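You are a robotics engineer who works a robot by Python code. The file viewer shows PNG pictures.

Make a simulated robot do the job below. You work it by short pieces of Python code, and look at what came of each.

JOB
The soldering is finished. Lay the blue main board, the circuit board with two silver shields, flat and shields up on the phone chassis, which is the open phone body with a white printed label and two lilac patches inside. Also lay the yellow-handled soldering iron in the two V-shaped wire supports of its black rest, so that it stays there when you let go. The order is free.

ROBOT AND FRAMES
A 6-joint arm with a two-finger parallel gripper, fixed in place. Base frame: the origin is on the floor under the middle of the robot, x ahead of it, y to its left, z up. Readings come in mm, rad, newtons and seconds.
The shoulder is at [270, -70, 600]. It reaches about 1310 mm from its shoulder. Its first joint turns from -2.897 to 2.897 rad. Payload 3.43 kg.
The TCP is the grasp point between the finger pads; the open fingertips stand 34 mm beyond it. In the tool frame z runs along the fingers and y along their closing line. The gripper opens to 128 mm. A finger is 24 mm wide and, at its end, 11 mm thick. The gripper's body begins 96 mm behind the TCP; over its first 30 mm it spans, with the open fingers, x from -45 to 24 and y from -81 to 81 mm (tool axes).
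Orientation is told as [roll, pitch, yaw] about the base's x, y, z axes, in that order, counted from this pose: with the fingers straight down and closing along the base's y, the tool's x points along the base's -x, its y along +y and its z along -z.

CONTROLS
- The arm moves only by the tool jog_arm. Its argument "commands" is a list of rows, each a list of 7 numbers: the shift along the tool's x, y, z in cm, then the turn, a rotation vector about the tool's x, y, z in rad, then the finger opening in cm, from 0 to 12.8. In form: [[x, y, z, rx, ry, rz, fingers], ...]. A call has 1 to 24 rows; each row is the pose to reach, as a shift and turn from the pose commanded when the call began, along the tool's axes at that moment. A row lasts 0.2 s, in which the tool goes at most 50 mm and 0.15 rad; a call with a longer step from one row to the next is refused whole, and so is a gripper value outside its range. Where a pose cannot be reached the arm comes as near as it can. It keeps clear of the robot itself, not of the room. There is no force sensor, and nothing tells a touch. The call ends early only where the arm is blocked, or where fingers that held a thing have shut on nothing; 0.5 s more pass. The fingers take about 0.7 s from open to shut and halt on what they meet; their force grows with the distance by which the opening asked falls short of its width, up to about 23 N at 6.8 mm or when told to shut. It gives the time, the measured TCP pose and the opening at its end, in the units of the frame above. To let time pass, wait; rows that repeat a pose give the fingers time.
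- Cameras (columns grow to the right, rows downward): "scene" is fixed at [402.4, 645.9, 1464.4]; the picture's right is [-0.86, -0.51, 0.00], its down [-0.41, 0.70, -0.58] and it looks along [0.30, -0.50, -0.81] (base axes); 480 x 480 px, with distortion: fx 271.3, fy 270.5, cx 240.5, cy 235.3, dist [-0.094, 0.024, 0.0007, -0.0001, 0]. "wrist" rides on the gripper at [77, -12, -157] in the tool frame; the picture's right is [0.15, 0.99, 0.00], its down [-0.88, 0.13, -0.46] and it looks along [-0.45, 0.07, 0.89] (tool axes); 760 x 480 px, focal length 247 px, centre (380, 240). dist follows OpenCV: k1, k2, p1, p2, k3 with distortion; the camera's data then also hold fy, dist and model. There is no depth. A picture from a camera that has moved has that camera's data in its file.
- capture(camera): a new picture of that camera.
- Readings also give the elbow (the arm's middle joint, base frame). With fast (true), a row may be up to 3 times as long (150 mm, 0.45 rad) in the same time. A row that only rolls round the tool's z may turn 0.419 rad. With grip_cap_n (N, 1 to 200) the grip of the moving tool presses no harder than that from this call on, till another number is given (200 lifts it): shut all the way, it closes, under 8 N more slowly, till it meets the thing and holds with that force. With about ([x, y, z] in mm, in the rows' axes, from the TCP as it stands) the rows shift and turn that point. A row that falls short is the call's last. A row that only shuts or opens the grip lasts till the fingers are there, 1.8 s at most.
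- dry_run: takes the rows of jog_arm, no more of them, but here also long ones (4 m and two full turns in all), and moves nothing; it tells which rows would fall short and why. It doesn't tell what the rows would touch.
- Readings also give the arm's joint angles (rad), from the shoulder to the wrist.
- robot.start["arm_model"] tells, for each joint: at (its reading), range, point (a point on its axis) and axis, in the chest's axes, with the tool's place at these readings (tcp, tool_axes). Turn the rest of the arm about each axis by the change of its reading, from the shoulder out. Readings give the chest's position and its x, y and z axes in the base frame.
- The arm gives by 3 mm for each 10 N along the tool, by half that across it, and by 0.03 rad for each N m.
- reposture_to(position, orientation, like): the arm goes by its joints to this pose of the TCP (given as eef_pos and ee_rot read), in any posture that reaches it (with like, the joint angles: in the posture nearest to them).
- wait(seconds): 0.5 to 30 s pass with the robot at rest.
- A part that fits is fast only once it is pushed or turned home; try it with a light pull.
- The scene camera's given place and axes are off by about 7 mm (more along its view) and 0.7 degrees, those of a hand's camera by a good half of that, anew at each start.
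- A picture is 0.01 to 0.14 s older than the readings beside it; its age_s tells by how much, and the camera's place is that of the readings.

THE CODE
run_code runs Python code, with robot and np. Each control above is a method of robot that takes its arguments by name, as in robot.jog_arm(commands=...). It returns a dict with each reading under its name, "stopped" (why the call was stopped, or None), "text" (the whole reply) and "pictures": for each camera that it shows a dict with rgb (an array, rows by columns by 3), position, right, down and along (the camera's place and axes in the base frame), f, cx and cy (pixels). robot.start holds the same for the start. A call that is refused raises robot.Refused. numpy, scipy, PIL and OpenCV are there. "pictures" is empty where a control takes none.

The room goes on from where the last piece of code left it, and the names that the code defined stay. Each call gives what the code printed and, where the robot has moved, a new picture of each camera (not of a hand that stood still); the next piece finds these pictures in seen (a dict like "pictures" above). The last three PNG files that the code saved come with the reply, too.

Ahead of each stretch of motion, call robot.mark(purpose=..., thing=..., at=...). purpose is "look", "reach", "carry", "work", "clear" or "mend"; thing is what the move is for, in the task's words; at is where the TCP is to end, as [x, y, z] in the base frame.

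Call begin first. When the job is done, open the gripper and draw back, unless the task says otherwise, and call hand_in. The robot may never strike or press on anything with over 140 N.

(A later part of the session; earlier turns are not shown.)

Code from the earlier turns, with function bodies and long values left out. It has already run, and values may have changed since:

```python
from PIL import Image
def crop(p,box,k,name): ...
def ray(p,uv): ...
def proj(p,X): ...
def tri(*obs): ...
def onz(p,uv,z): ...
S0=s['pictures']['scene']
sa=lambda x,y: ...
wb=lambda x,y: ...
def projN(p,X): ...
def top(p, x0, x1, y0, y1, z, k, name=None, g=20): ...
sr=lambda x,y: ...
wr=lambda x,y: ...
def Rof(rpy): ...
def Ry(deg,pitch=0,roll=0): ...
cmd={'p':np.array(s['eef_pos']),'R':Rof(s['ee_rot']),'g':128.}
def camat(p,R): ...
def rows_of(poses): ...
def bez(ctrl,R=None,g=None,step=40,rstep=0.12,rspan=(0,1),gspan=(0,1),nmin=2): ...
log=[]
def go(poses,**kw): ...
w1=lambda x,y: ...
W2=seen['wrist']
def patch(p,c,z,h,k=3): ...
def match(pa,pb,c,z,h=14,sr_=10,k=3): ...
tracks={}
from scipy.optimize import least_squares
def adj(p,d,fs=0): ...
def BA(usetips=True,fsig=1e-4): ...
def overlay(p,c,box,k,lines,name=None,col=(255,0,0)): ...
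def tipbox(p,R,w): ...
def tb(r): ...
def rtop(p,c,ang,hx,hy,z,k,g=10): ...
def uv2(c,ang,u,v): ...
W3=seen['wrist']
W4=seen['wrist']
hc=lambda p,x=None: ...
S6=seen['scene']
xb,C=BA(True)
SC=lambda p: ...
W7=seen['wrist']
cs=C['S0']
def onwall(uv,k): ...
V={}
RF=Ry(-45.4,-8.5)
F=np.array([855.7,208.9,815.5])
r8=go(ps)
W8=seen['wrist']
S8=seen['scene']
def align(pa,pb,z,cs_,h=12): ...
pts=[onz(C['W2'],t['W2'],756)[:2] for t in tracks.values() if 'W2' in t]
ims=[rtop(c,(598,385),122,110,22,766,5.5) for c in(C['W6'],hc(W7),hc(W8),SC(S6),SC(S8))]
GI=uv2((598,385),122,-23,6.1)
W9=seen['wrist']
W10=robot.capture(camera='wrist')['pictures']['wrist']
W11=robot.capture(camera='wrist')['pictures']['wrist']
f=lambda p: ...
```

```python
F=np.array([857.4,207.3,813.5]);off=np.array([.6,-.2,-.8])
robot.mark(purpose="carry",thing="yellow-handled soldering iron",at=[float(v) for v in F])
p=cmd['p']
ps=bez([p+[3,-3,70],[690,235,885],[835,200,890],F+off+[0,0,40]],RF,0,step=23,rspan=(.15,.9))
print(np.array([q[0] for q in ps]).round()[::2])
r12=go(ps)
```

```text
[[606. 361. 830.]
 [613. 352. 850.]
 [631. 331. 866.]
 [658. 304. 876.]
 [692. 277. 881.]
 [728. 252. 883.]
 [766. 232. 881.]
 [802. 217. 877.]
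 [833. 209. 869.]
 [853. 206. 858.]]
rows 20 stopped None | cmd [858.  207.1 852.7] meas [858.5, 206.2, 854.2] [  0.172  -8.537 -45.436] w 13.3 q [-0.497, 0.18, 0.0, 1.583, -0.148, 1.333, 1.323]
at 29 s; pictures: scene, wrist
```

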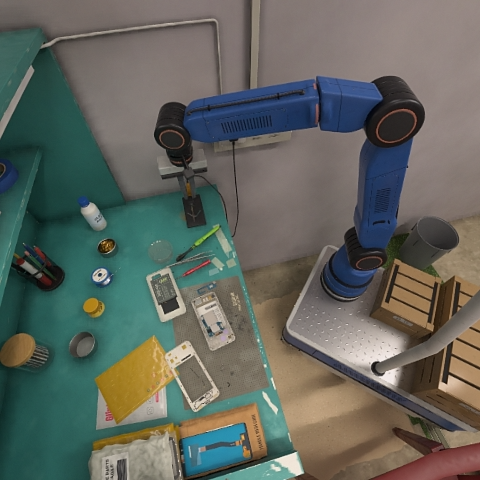

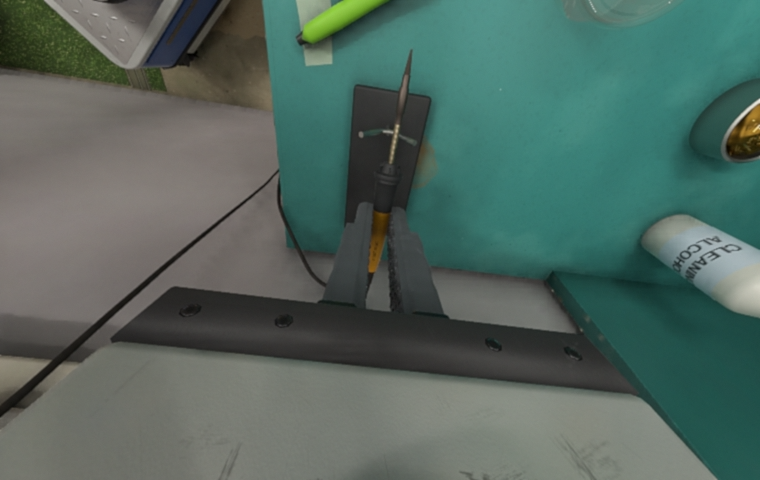

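```python
W12=seen['wrist'];S12=seen['scene'];c12=hc(W12)
L=[[V['nNE'],V['nearV'],V['nSW']],[V['fNE'],V['farV'],V['fSW']]]
a=overlay(W12,c12,(335,70,445,290),5,[]);b=overlay(W12,c12,(335,70,445,290),5,L)
Image.fromarray(np.hstack([a,b])).save('a.png')
crop(S12,(150,150,250,250),10,'b.png')
ims=[rtop(c,(851.6,213),134.6,90,45,761,3.5) for c in(c12,C['W1'],C['S0'],hc(W8))]
Image.fromarray(np.vstack([np.hstack(ims[:2]),np.hstack(ims[2:])])).save('c.png')
```

```text
at 29 s; pictures: a.png, b.png, c.png
```

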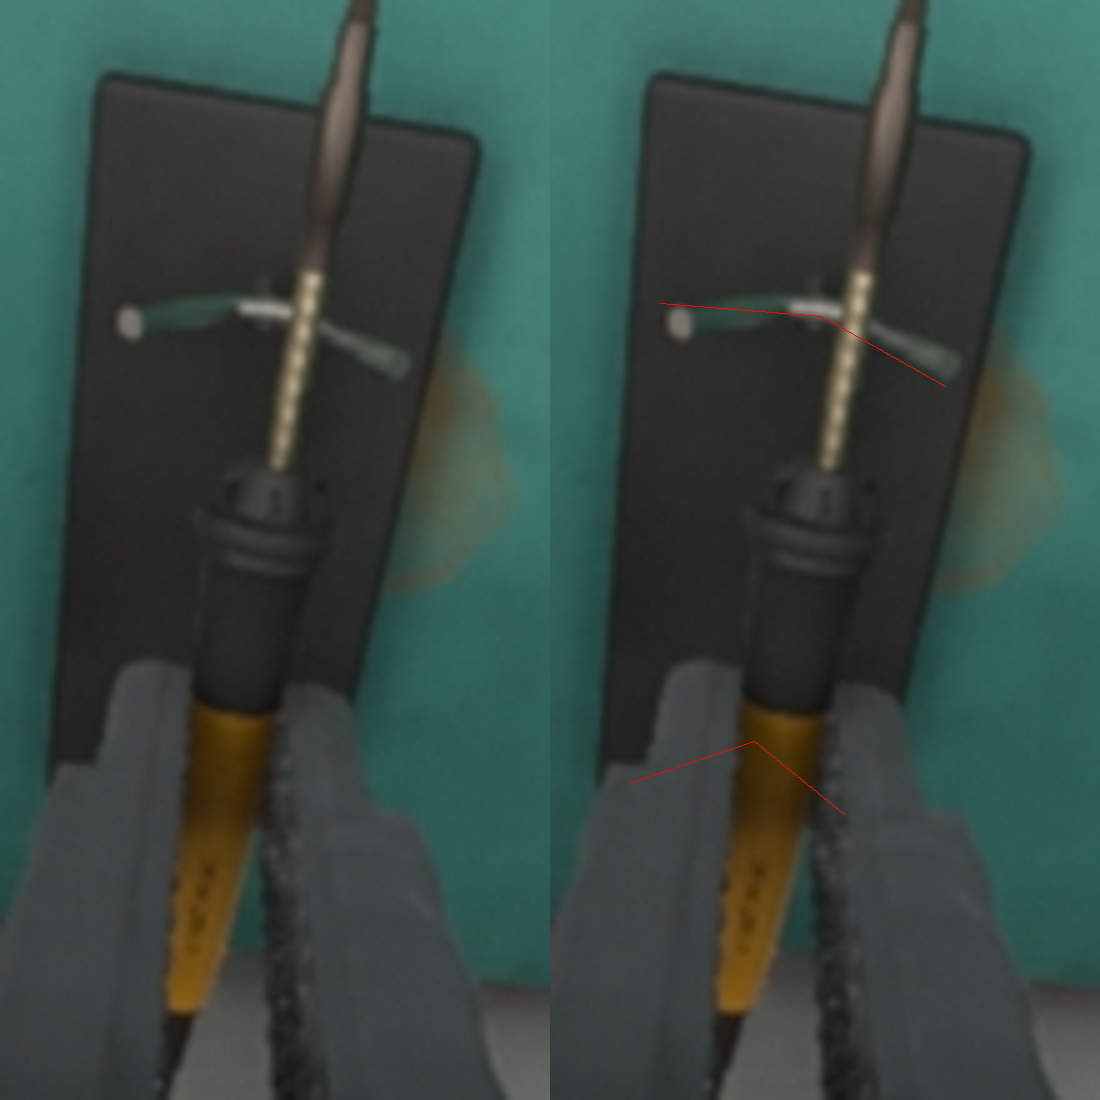

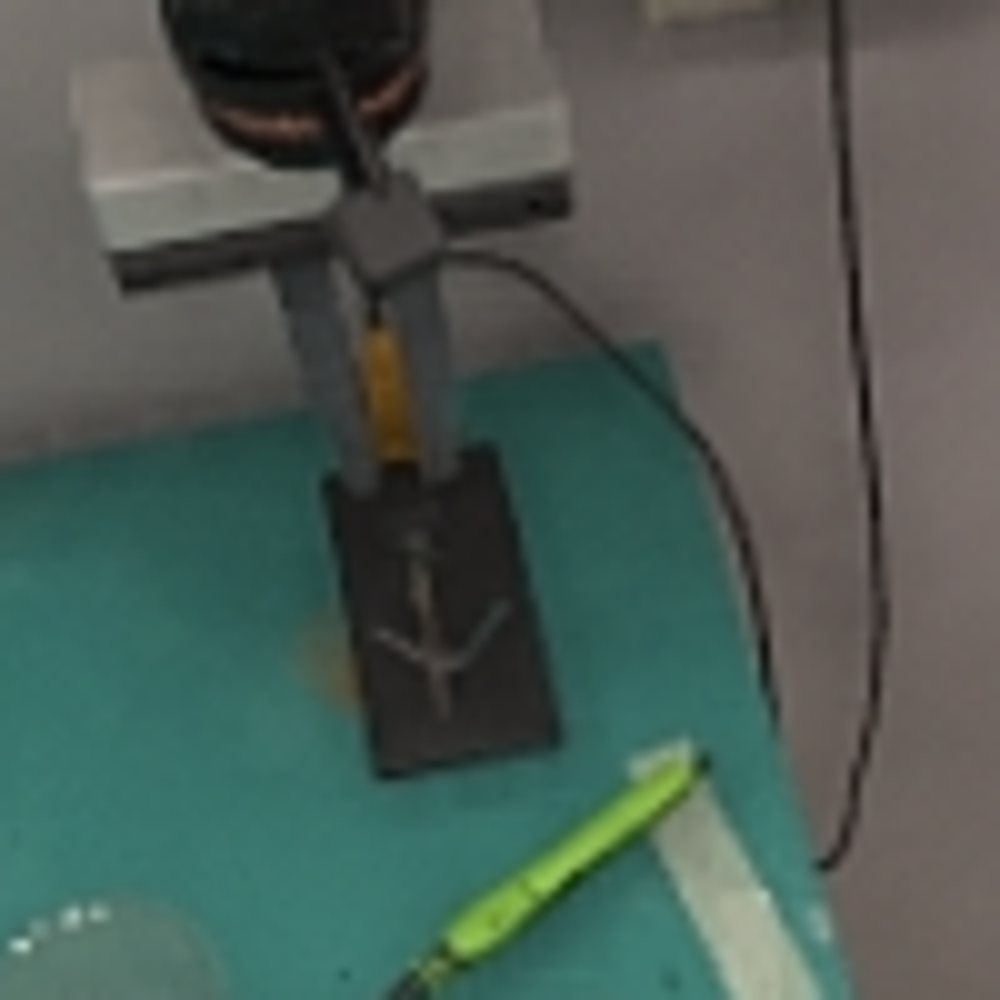

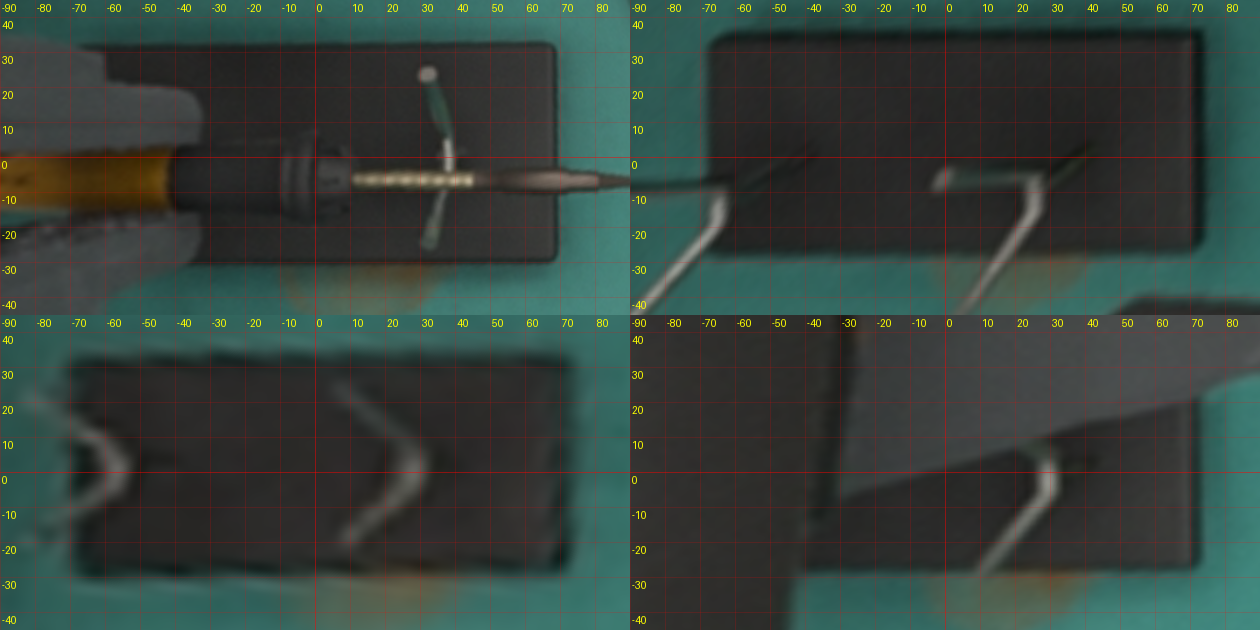

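```python
F2=F+off+np.r_[uv2((0,0),134.6,0,2.4),0.5]
robot.mark(purpose="carry",thing="yellow-handled soldering iron",at=[float(v) for v in F2])
r13=go(bez([F2+[0,0,20],F2],RF,0,step=9))
W13=robot.capture(camera='wrist')['pictures']['wrist'];S13=robot.capture(camera='scene')['pictures']['scene']
f=lambda p:np.array(Image.fromarray(p['rgb']).crop((330,30,455,300)).resize((500,1080),Image.BICUBIC))
Image.fromarray(np.hstack([f(W12),f(W13)])).save('a.png')
crop(S13,(160,160,250,250),11,'b.png')
```

```text
rows 6 stopped None | cmd [856.291 205.415 813.2  ] meas [855.5, 205.3, 819.2] [  0.401  -8.594 -45.321] w 13.3 q [-0.497, 0.18, 0.0, 1.655, -0.152, 1.258, 1.333]
at 30 s; pictures: scene, wrist, a.png, b.png
```

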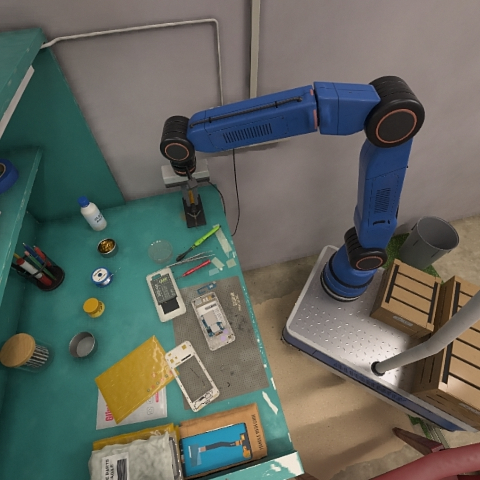

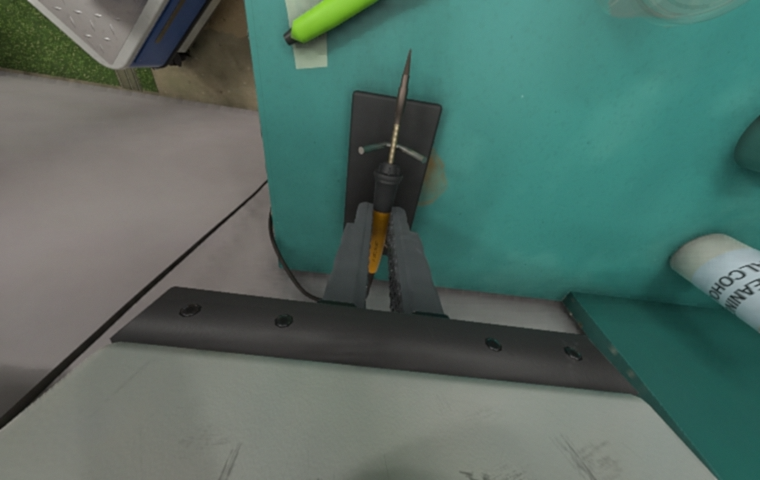

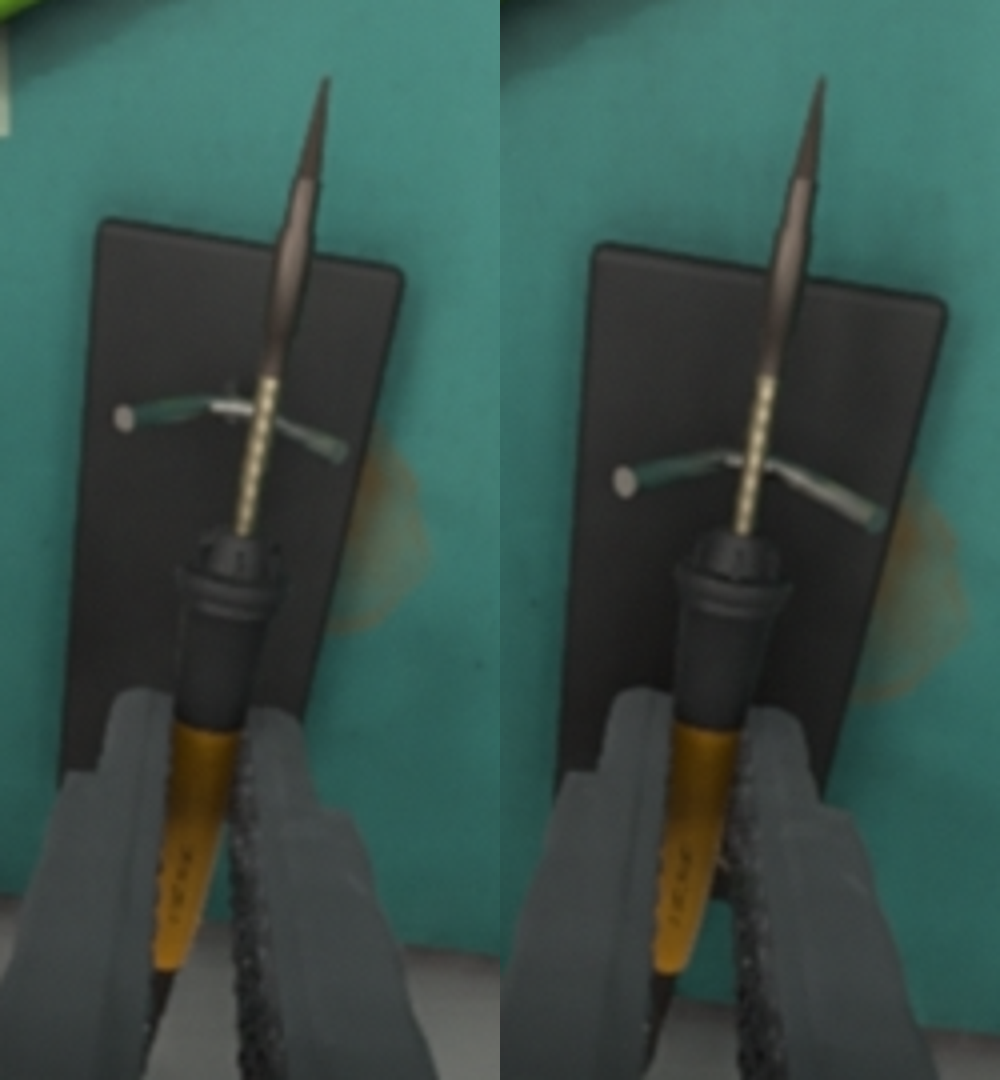

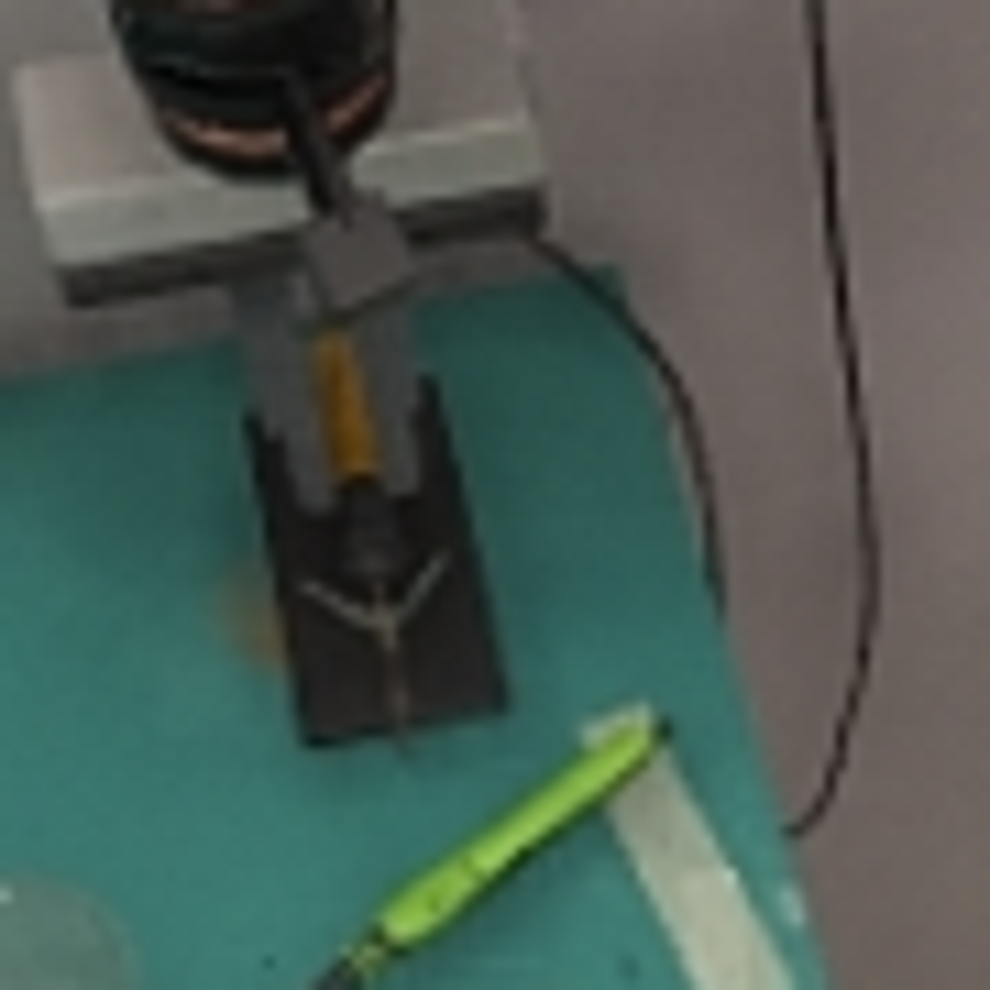

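```python
c13=hc(W13);c8=hc(W8)
q12=lambda x,y:(335+x/5-.5,70+y/5-.5);q13=lambda x,y:(330+(x-500)/4-.5,30+y/4-.5);q8=lambda x,y:(390+x/9-.5,240+y/9-.5)
nv,e=tri((c12,q12(266,311)),(c13,q13(748,462)),(c8,q8(322,391)),(C['W1'],w1(785,388)),(cs,sr(293,366)),(C['W0'],wr(411,627)));print('near V',nv,e)
print('tipSW',*tri((c12,q12(130,322)),(c13,q13(624,481)),(C['W1'],w1(628,356))))
print('corner',*tri((c12,q12(476,143)),(c13,q13(944,308)),(C['W1'],w1(1058,478)),(c8,q8(510,200))))
R13=Rof(r13['ee_rot']);p13=np.array(r13['eef_pos'])
ax=lambda x:p13+R13@[x,0,31.1-x*np.tan(np.radians(2.9))]
print('near V in tool',R13.T@(nv-p13),'far V in tool',R13.T@(V['farV']-p13),'axis',ax(56),ax(-24))
a=overlay(S13,cs,(172,180,217,235),14,[]);b=overlay(S13,cs,(172,180,217,235),14,L+[[ax(x)] for x in(-50,10,45,110)])
Image.fromarray(np.hstack([a,b])).save('a.png')
crop(W13,(345,195,425,310),9,'b.png')
```

```text
near V [821.867 241.817 775.842] [0.5, 1.2, 1.6, 0.2, 1.0, 1.4]
tipSW [807.275 227.43  797.527] [0.6, 1.0, 0.4]
corner [824.145 281.96  758.289] [0.6, 1.8, 0.9, 1.1]
near V in tool [55.537  1.513 35.469] far V in tool [-25.193   2.315  45.578] axis [819.677 241.808 782.886] [875.742 185.152 790.834]
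at 30 s; pictures: a.png, b.png
```

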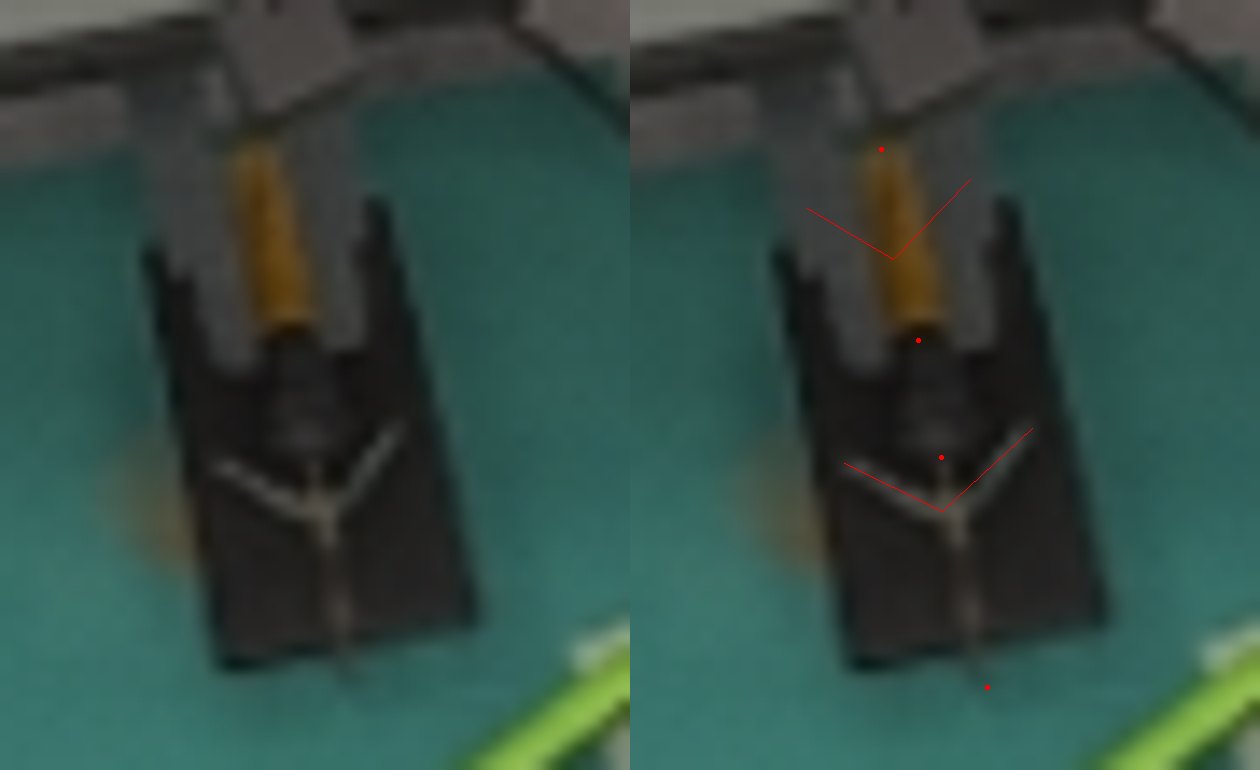

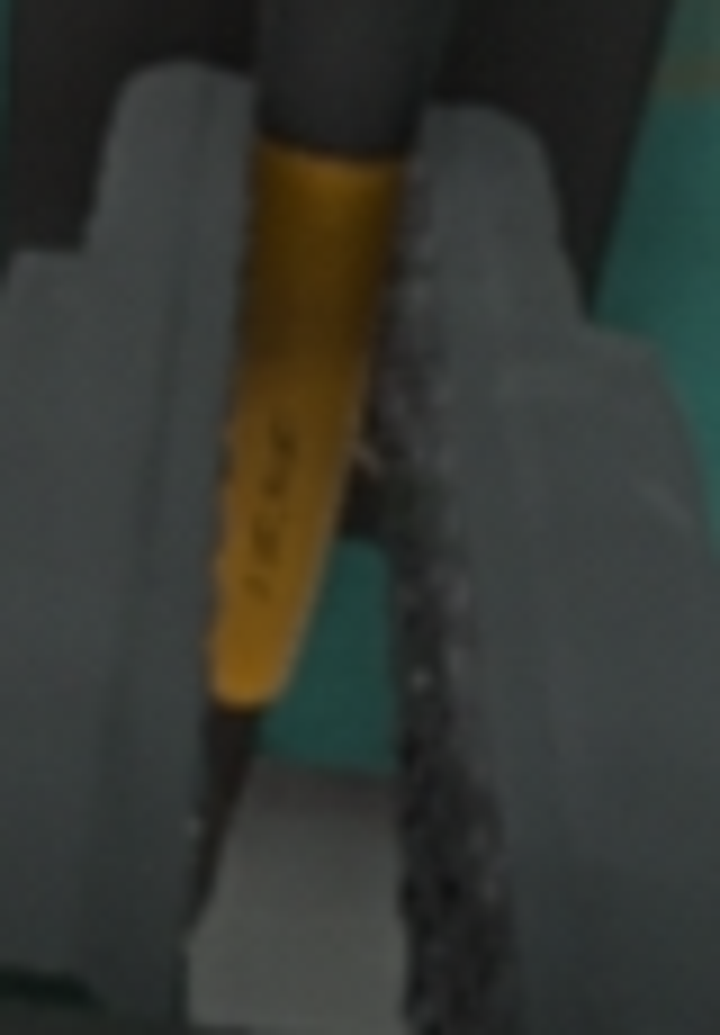

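```python
p=cmd['p']+[0,0,4.2]
robot.mark(purpose="clear",thing="yellow-handled soldering iron",at=[float(v) for v in p])
r14=go([(p,RF,0),(p,RF,26)])
W14=robot.capture(camera='wrist')['pictures']['wrist'];S14=robot.capture(camera='scene')['pictures']['scene']
Image.fromarray(np.hstack([f(W13),f(W14)])).save('a.png')
crop(S14,(160,160,250,250),11,'b.png')
```

```text
rows 2 stopped None | cmd [856.291 205.415 817.4  ] meas [857.2, 204.1, 816.6] [  0.229  -8.652 -45.436] w 26.0 q [-0.497, 0.183, 0.0, 1.653, -0.152, 1.258, 1.333]
at 31 s; pictures: scene, wrist, a.png, b.png
```

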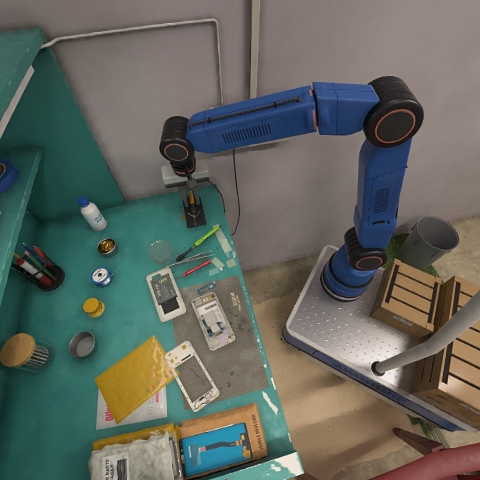

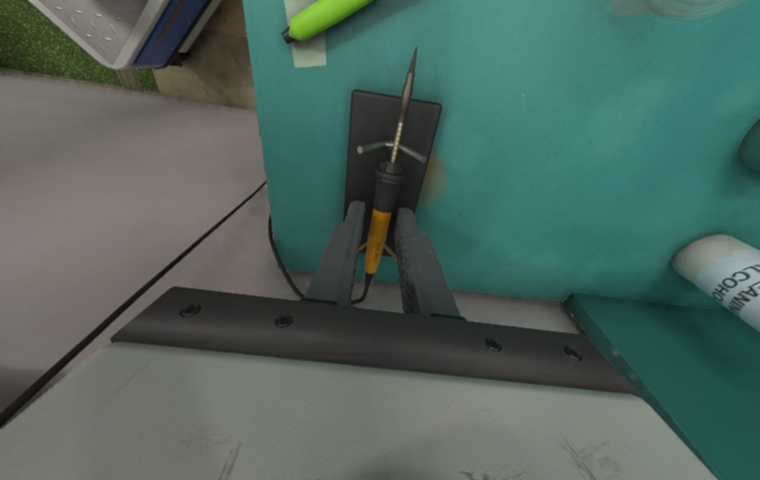

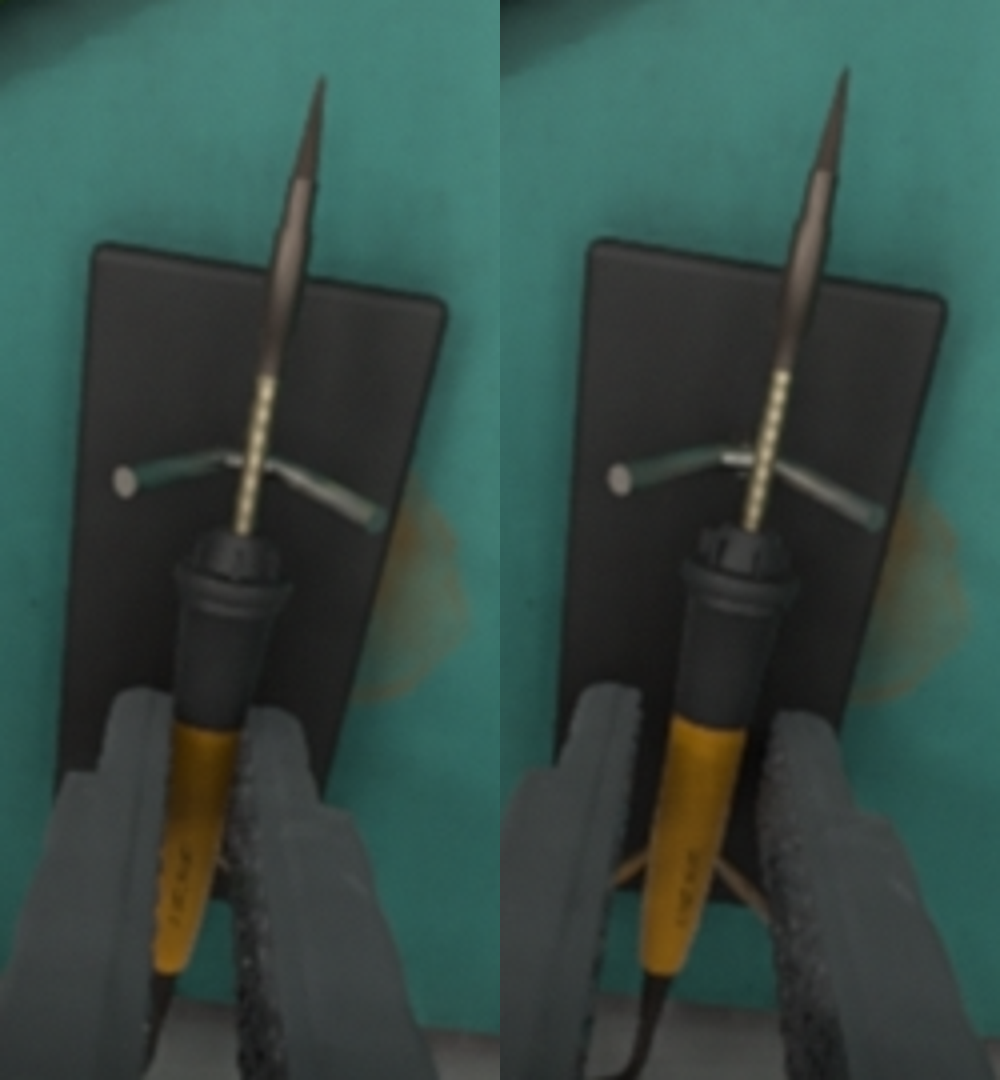

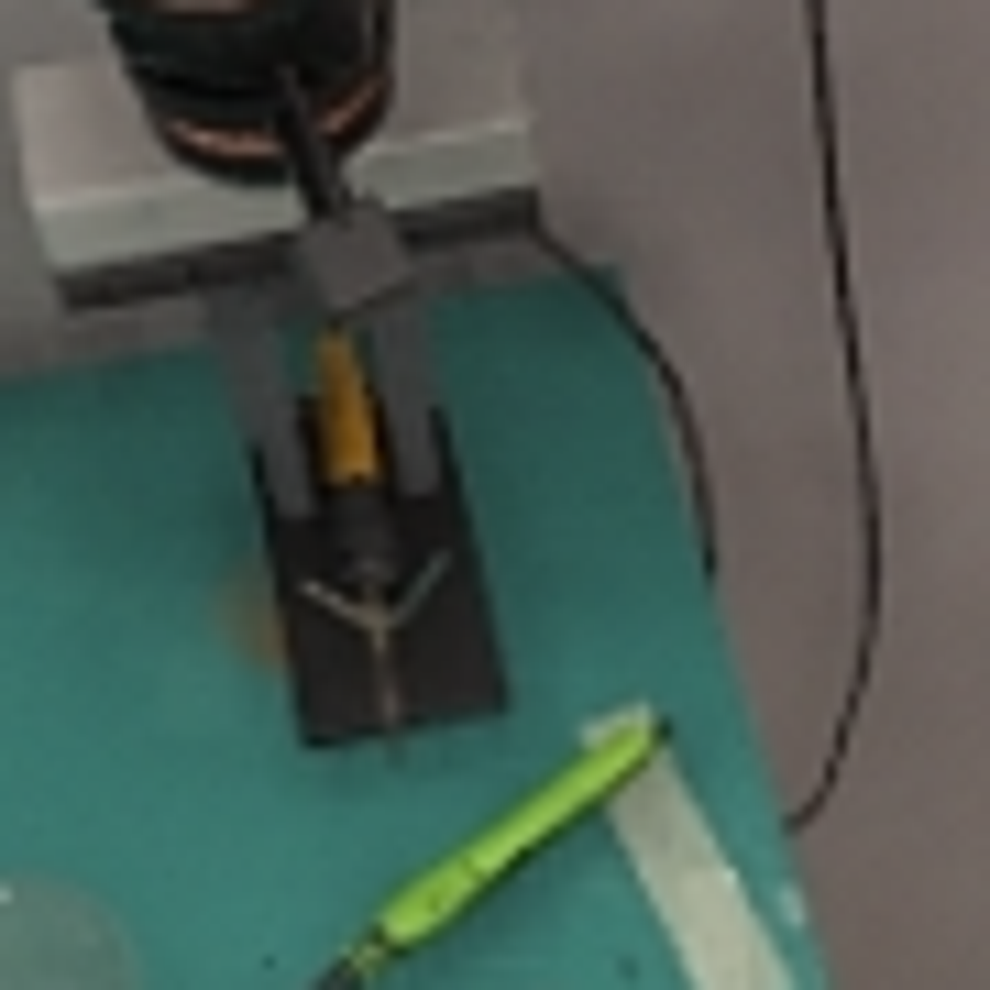

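```python
p=cmd['p'];up=-RF[:,2];E=[790,225,960]
robot.mark(purpose="clear",thing="yellow-handled soldering iron",at=E)
r15=go(bez([p+up*70,p+up*100,E],RF,128,step=30,gspan=(.25,1)))
W15=robot.capture(camera='wrist')['pictures']['wrist']
robot.wait(seconds=3)
W16=robot.capture(camera='wrist')['pictures']['wrist'];S16=robot.capture(camera='scene')['pictures']['scene']
g=lambda p:np.array(Image.fromarray(p['rgb']).crop((345,105,455,290)).resize((660,1110),Image.BICUBIC))
Image.fromarray(np.hstack([g(W15),g(W16)])).save('a.png')
h=lambda p:np.array(Image.fromarray(p['rgb']).crop((70,170,290,430)).resize((770,910),Image.BICUBIC))
Image.fromarray(np.hstack([h(S0),h(S16)])).save('b.png')
```

```text
rows 8 stopped None | cmd [790. 225. 960.] meas [789.9, 225.1, 959.6] [  0.     -8.709 -45.321] w 127.6 q [-0.583, 0.089, 0.0, 1.478, -0.15, 1.538, 1.377]
at 36 s; pictures: scene, wrist, a.png, b.png
```

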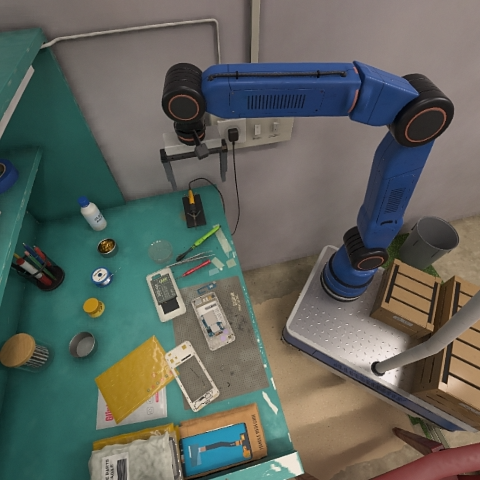

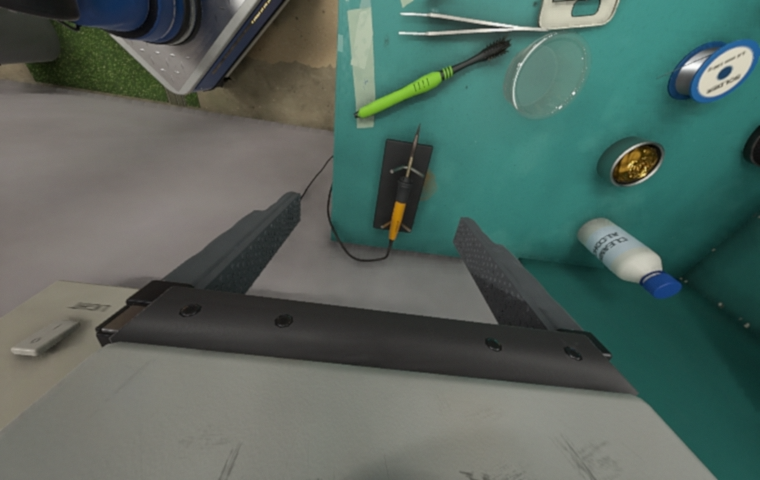

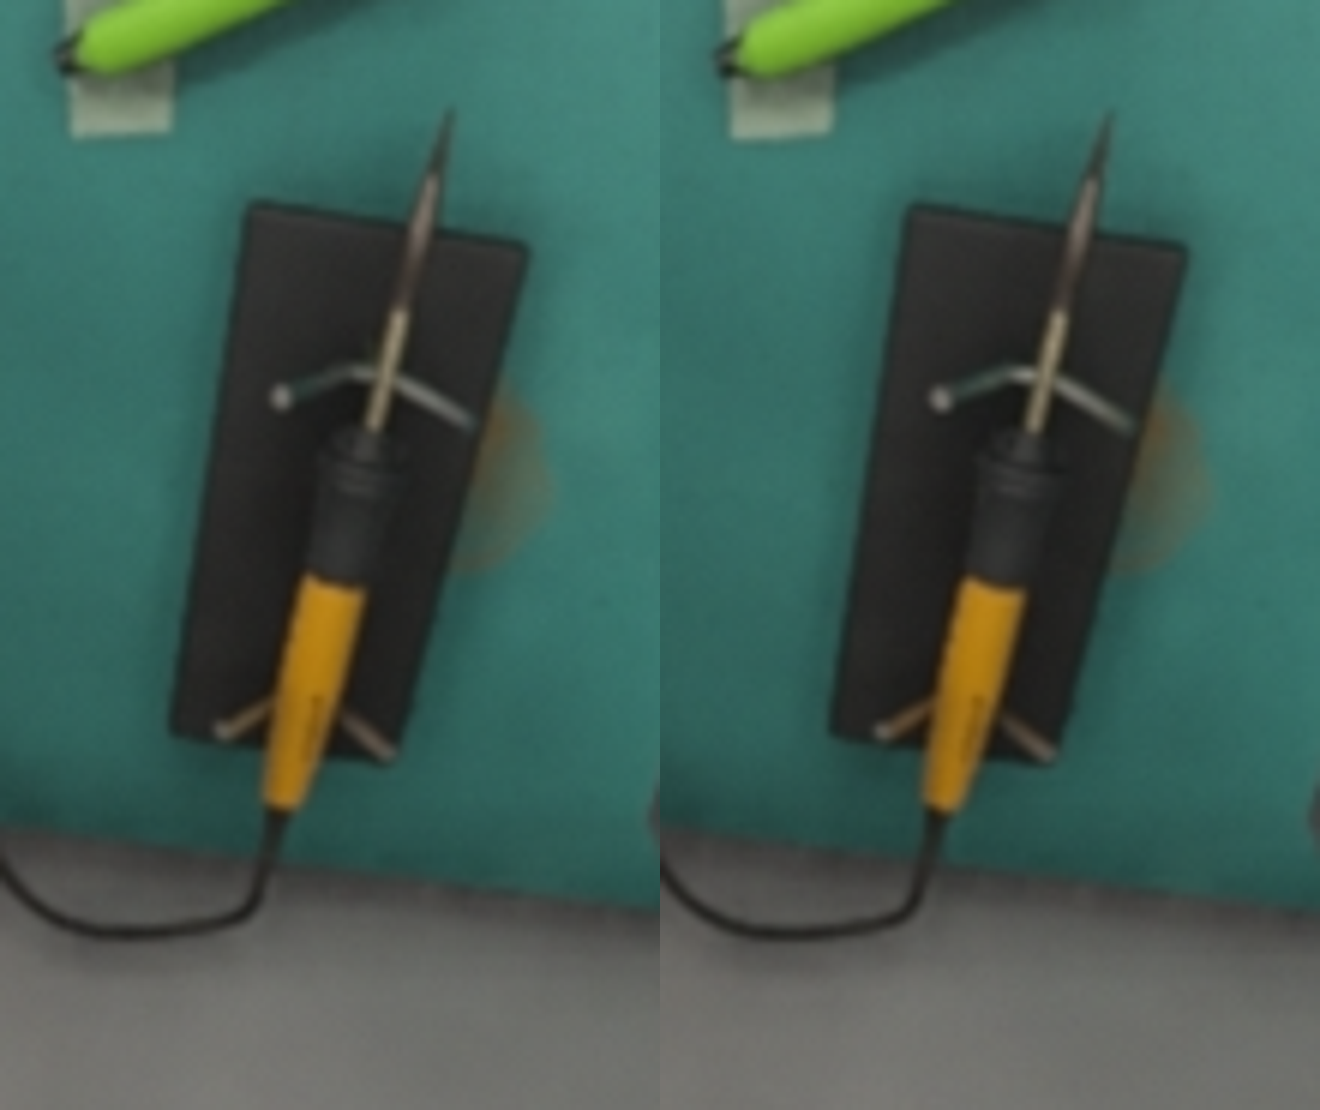

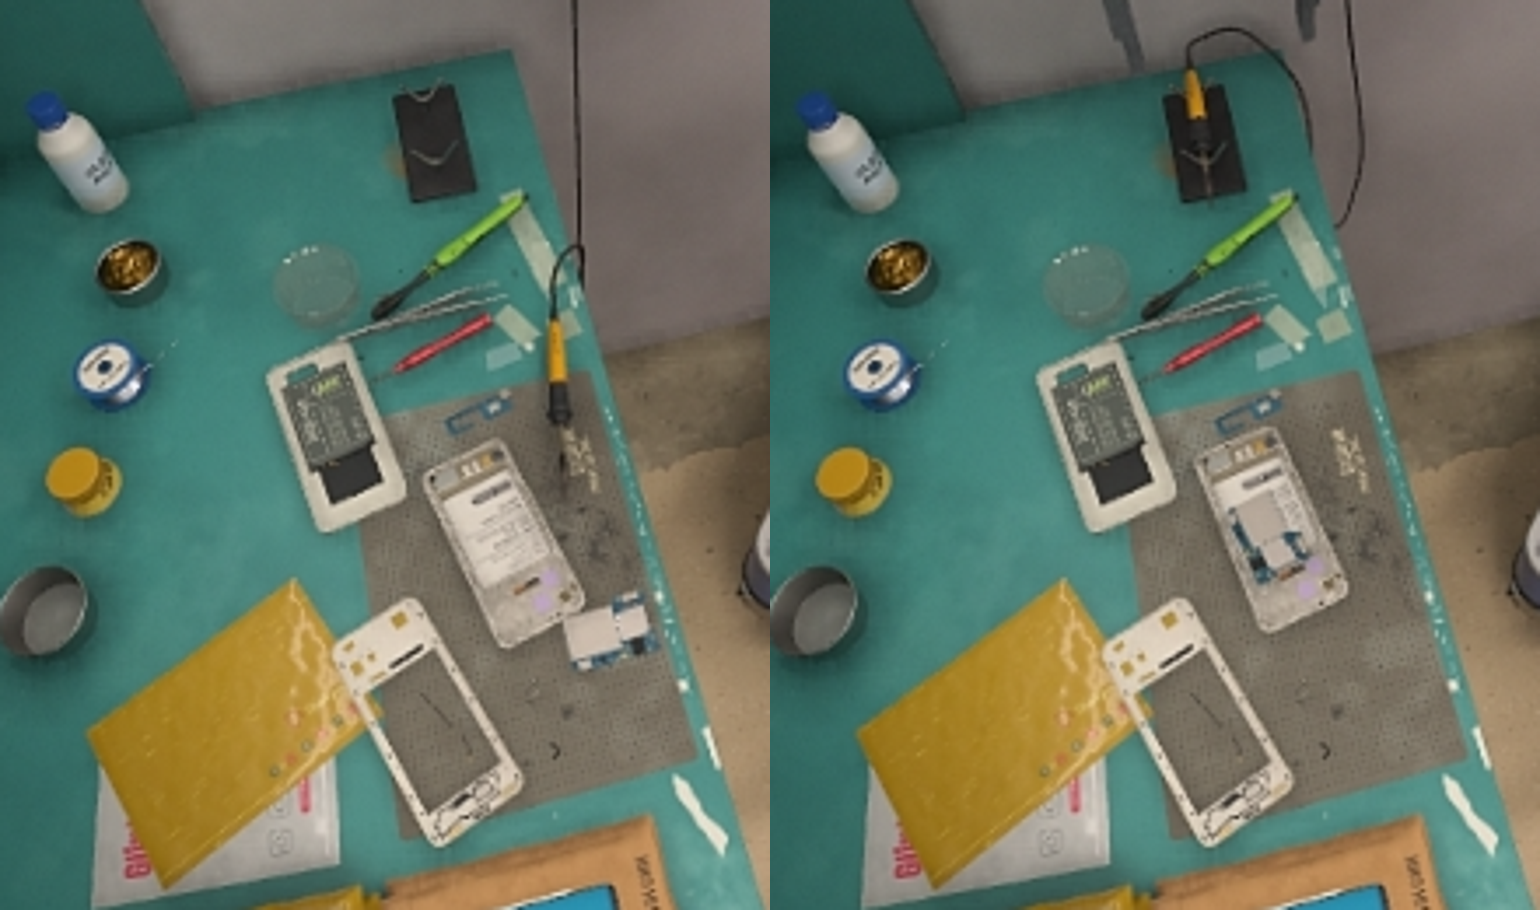

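Request:
hand_in()

```text
Handed in.
```

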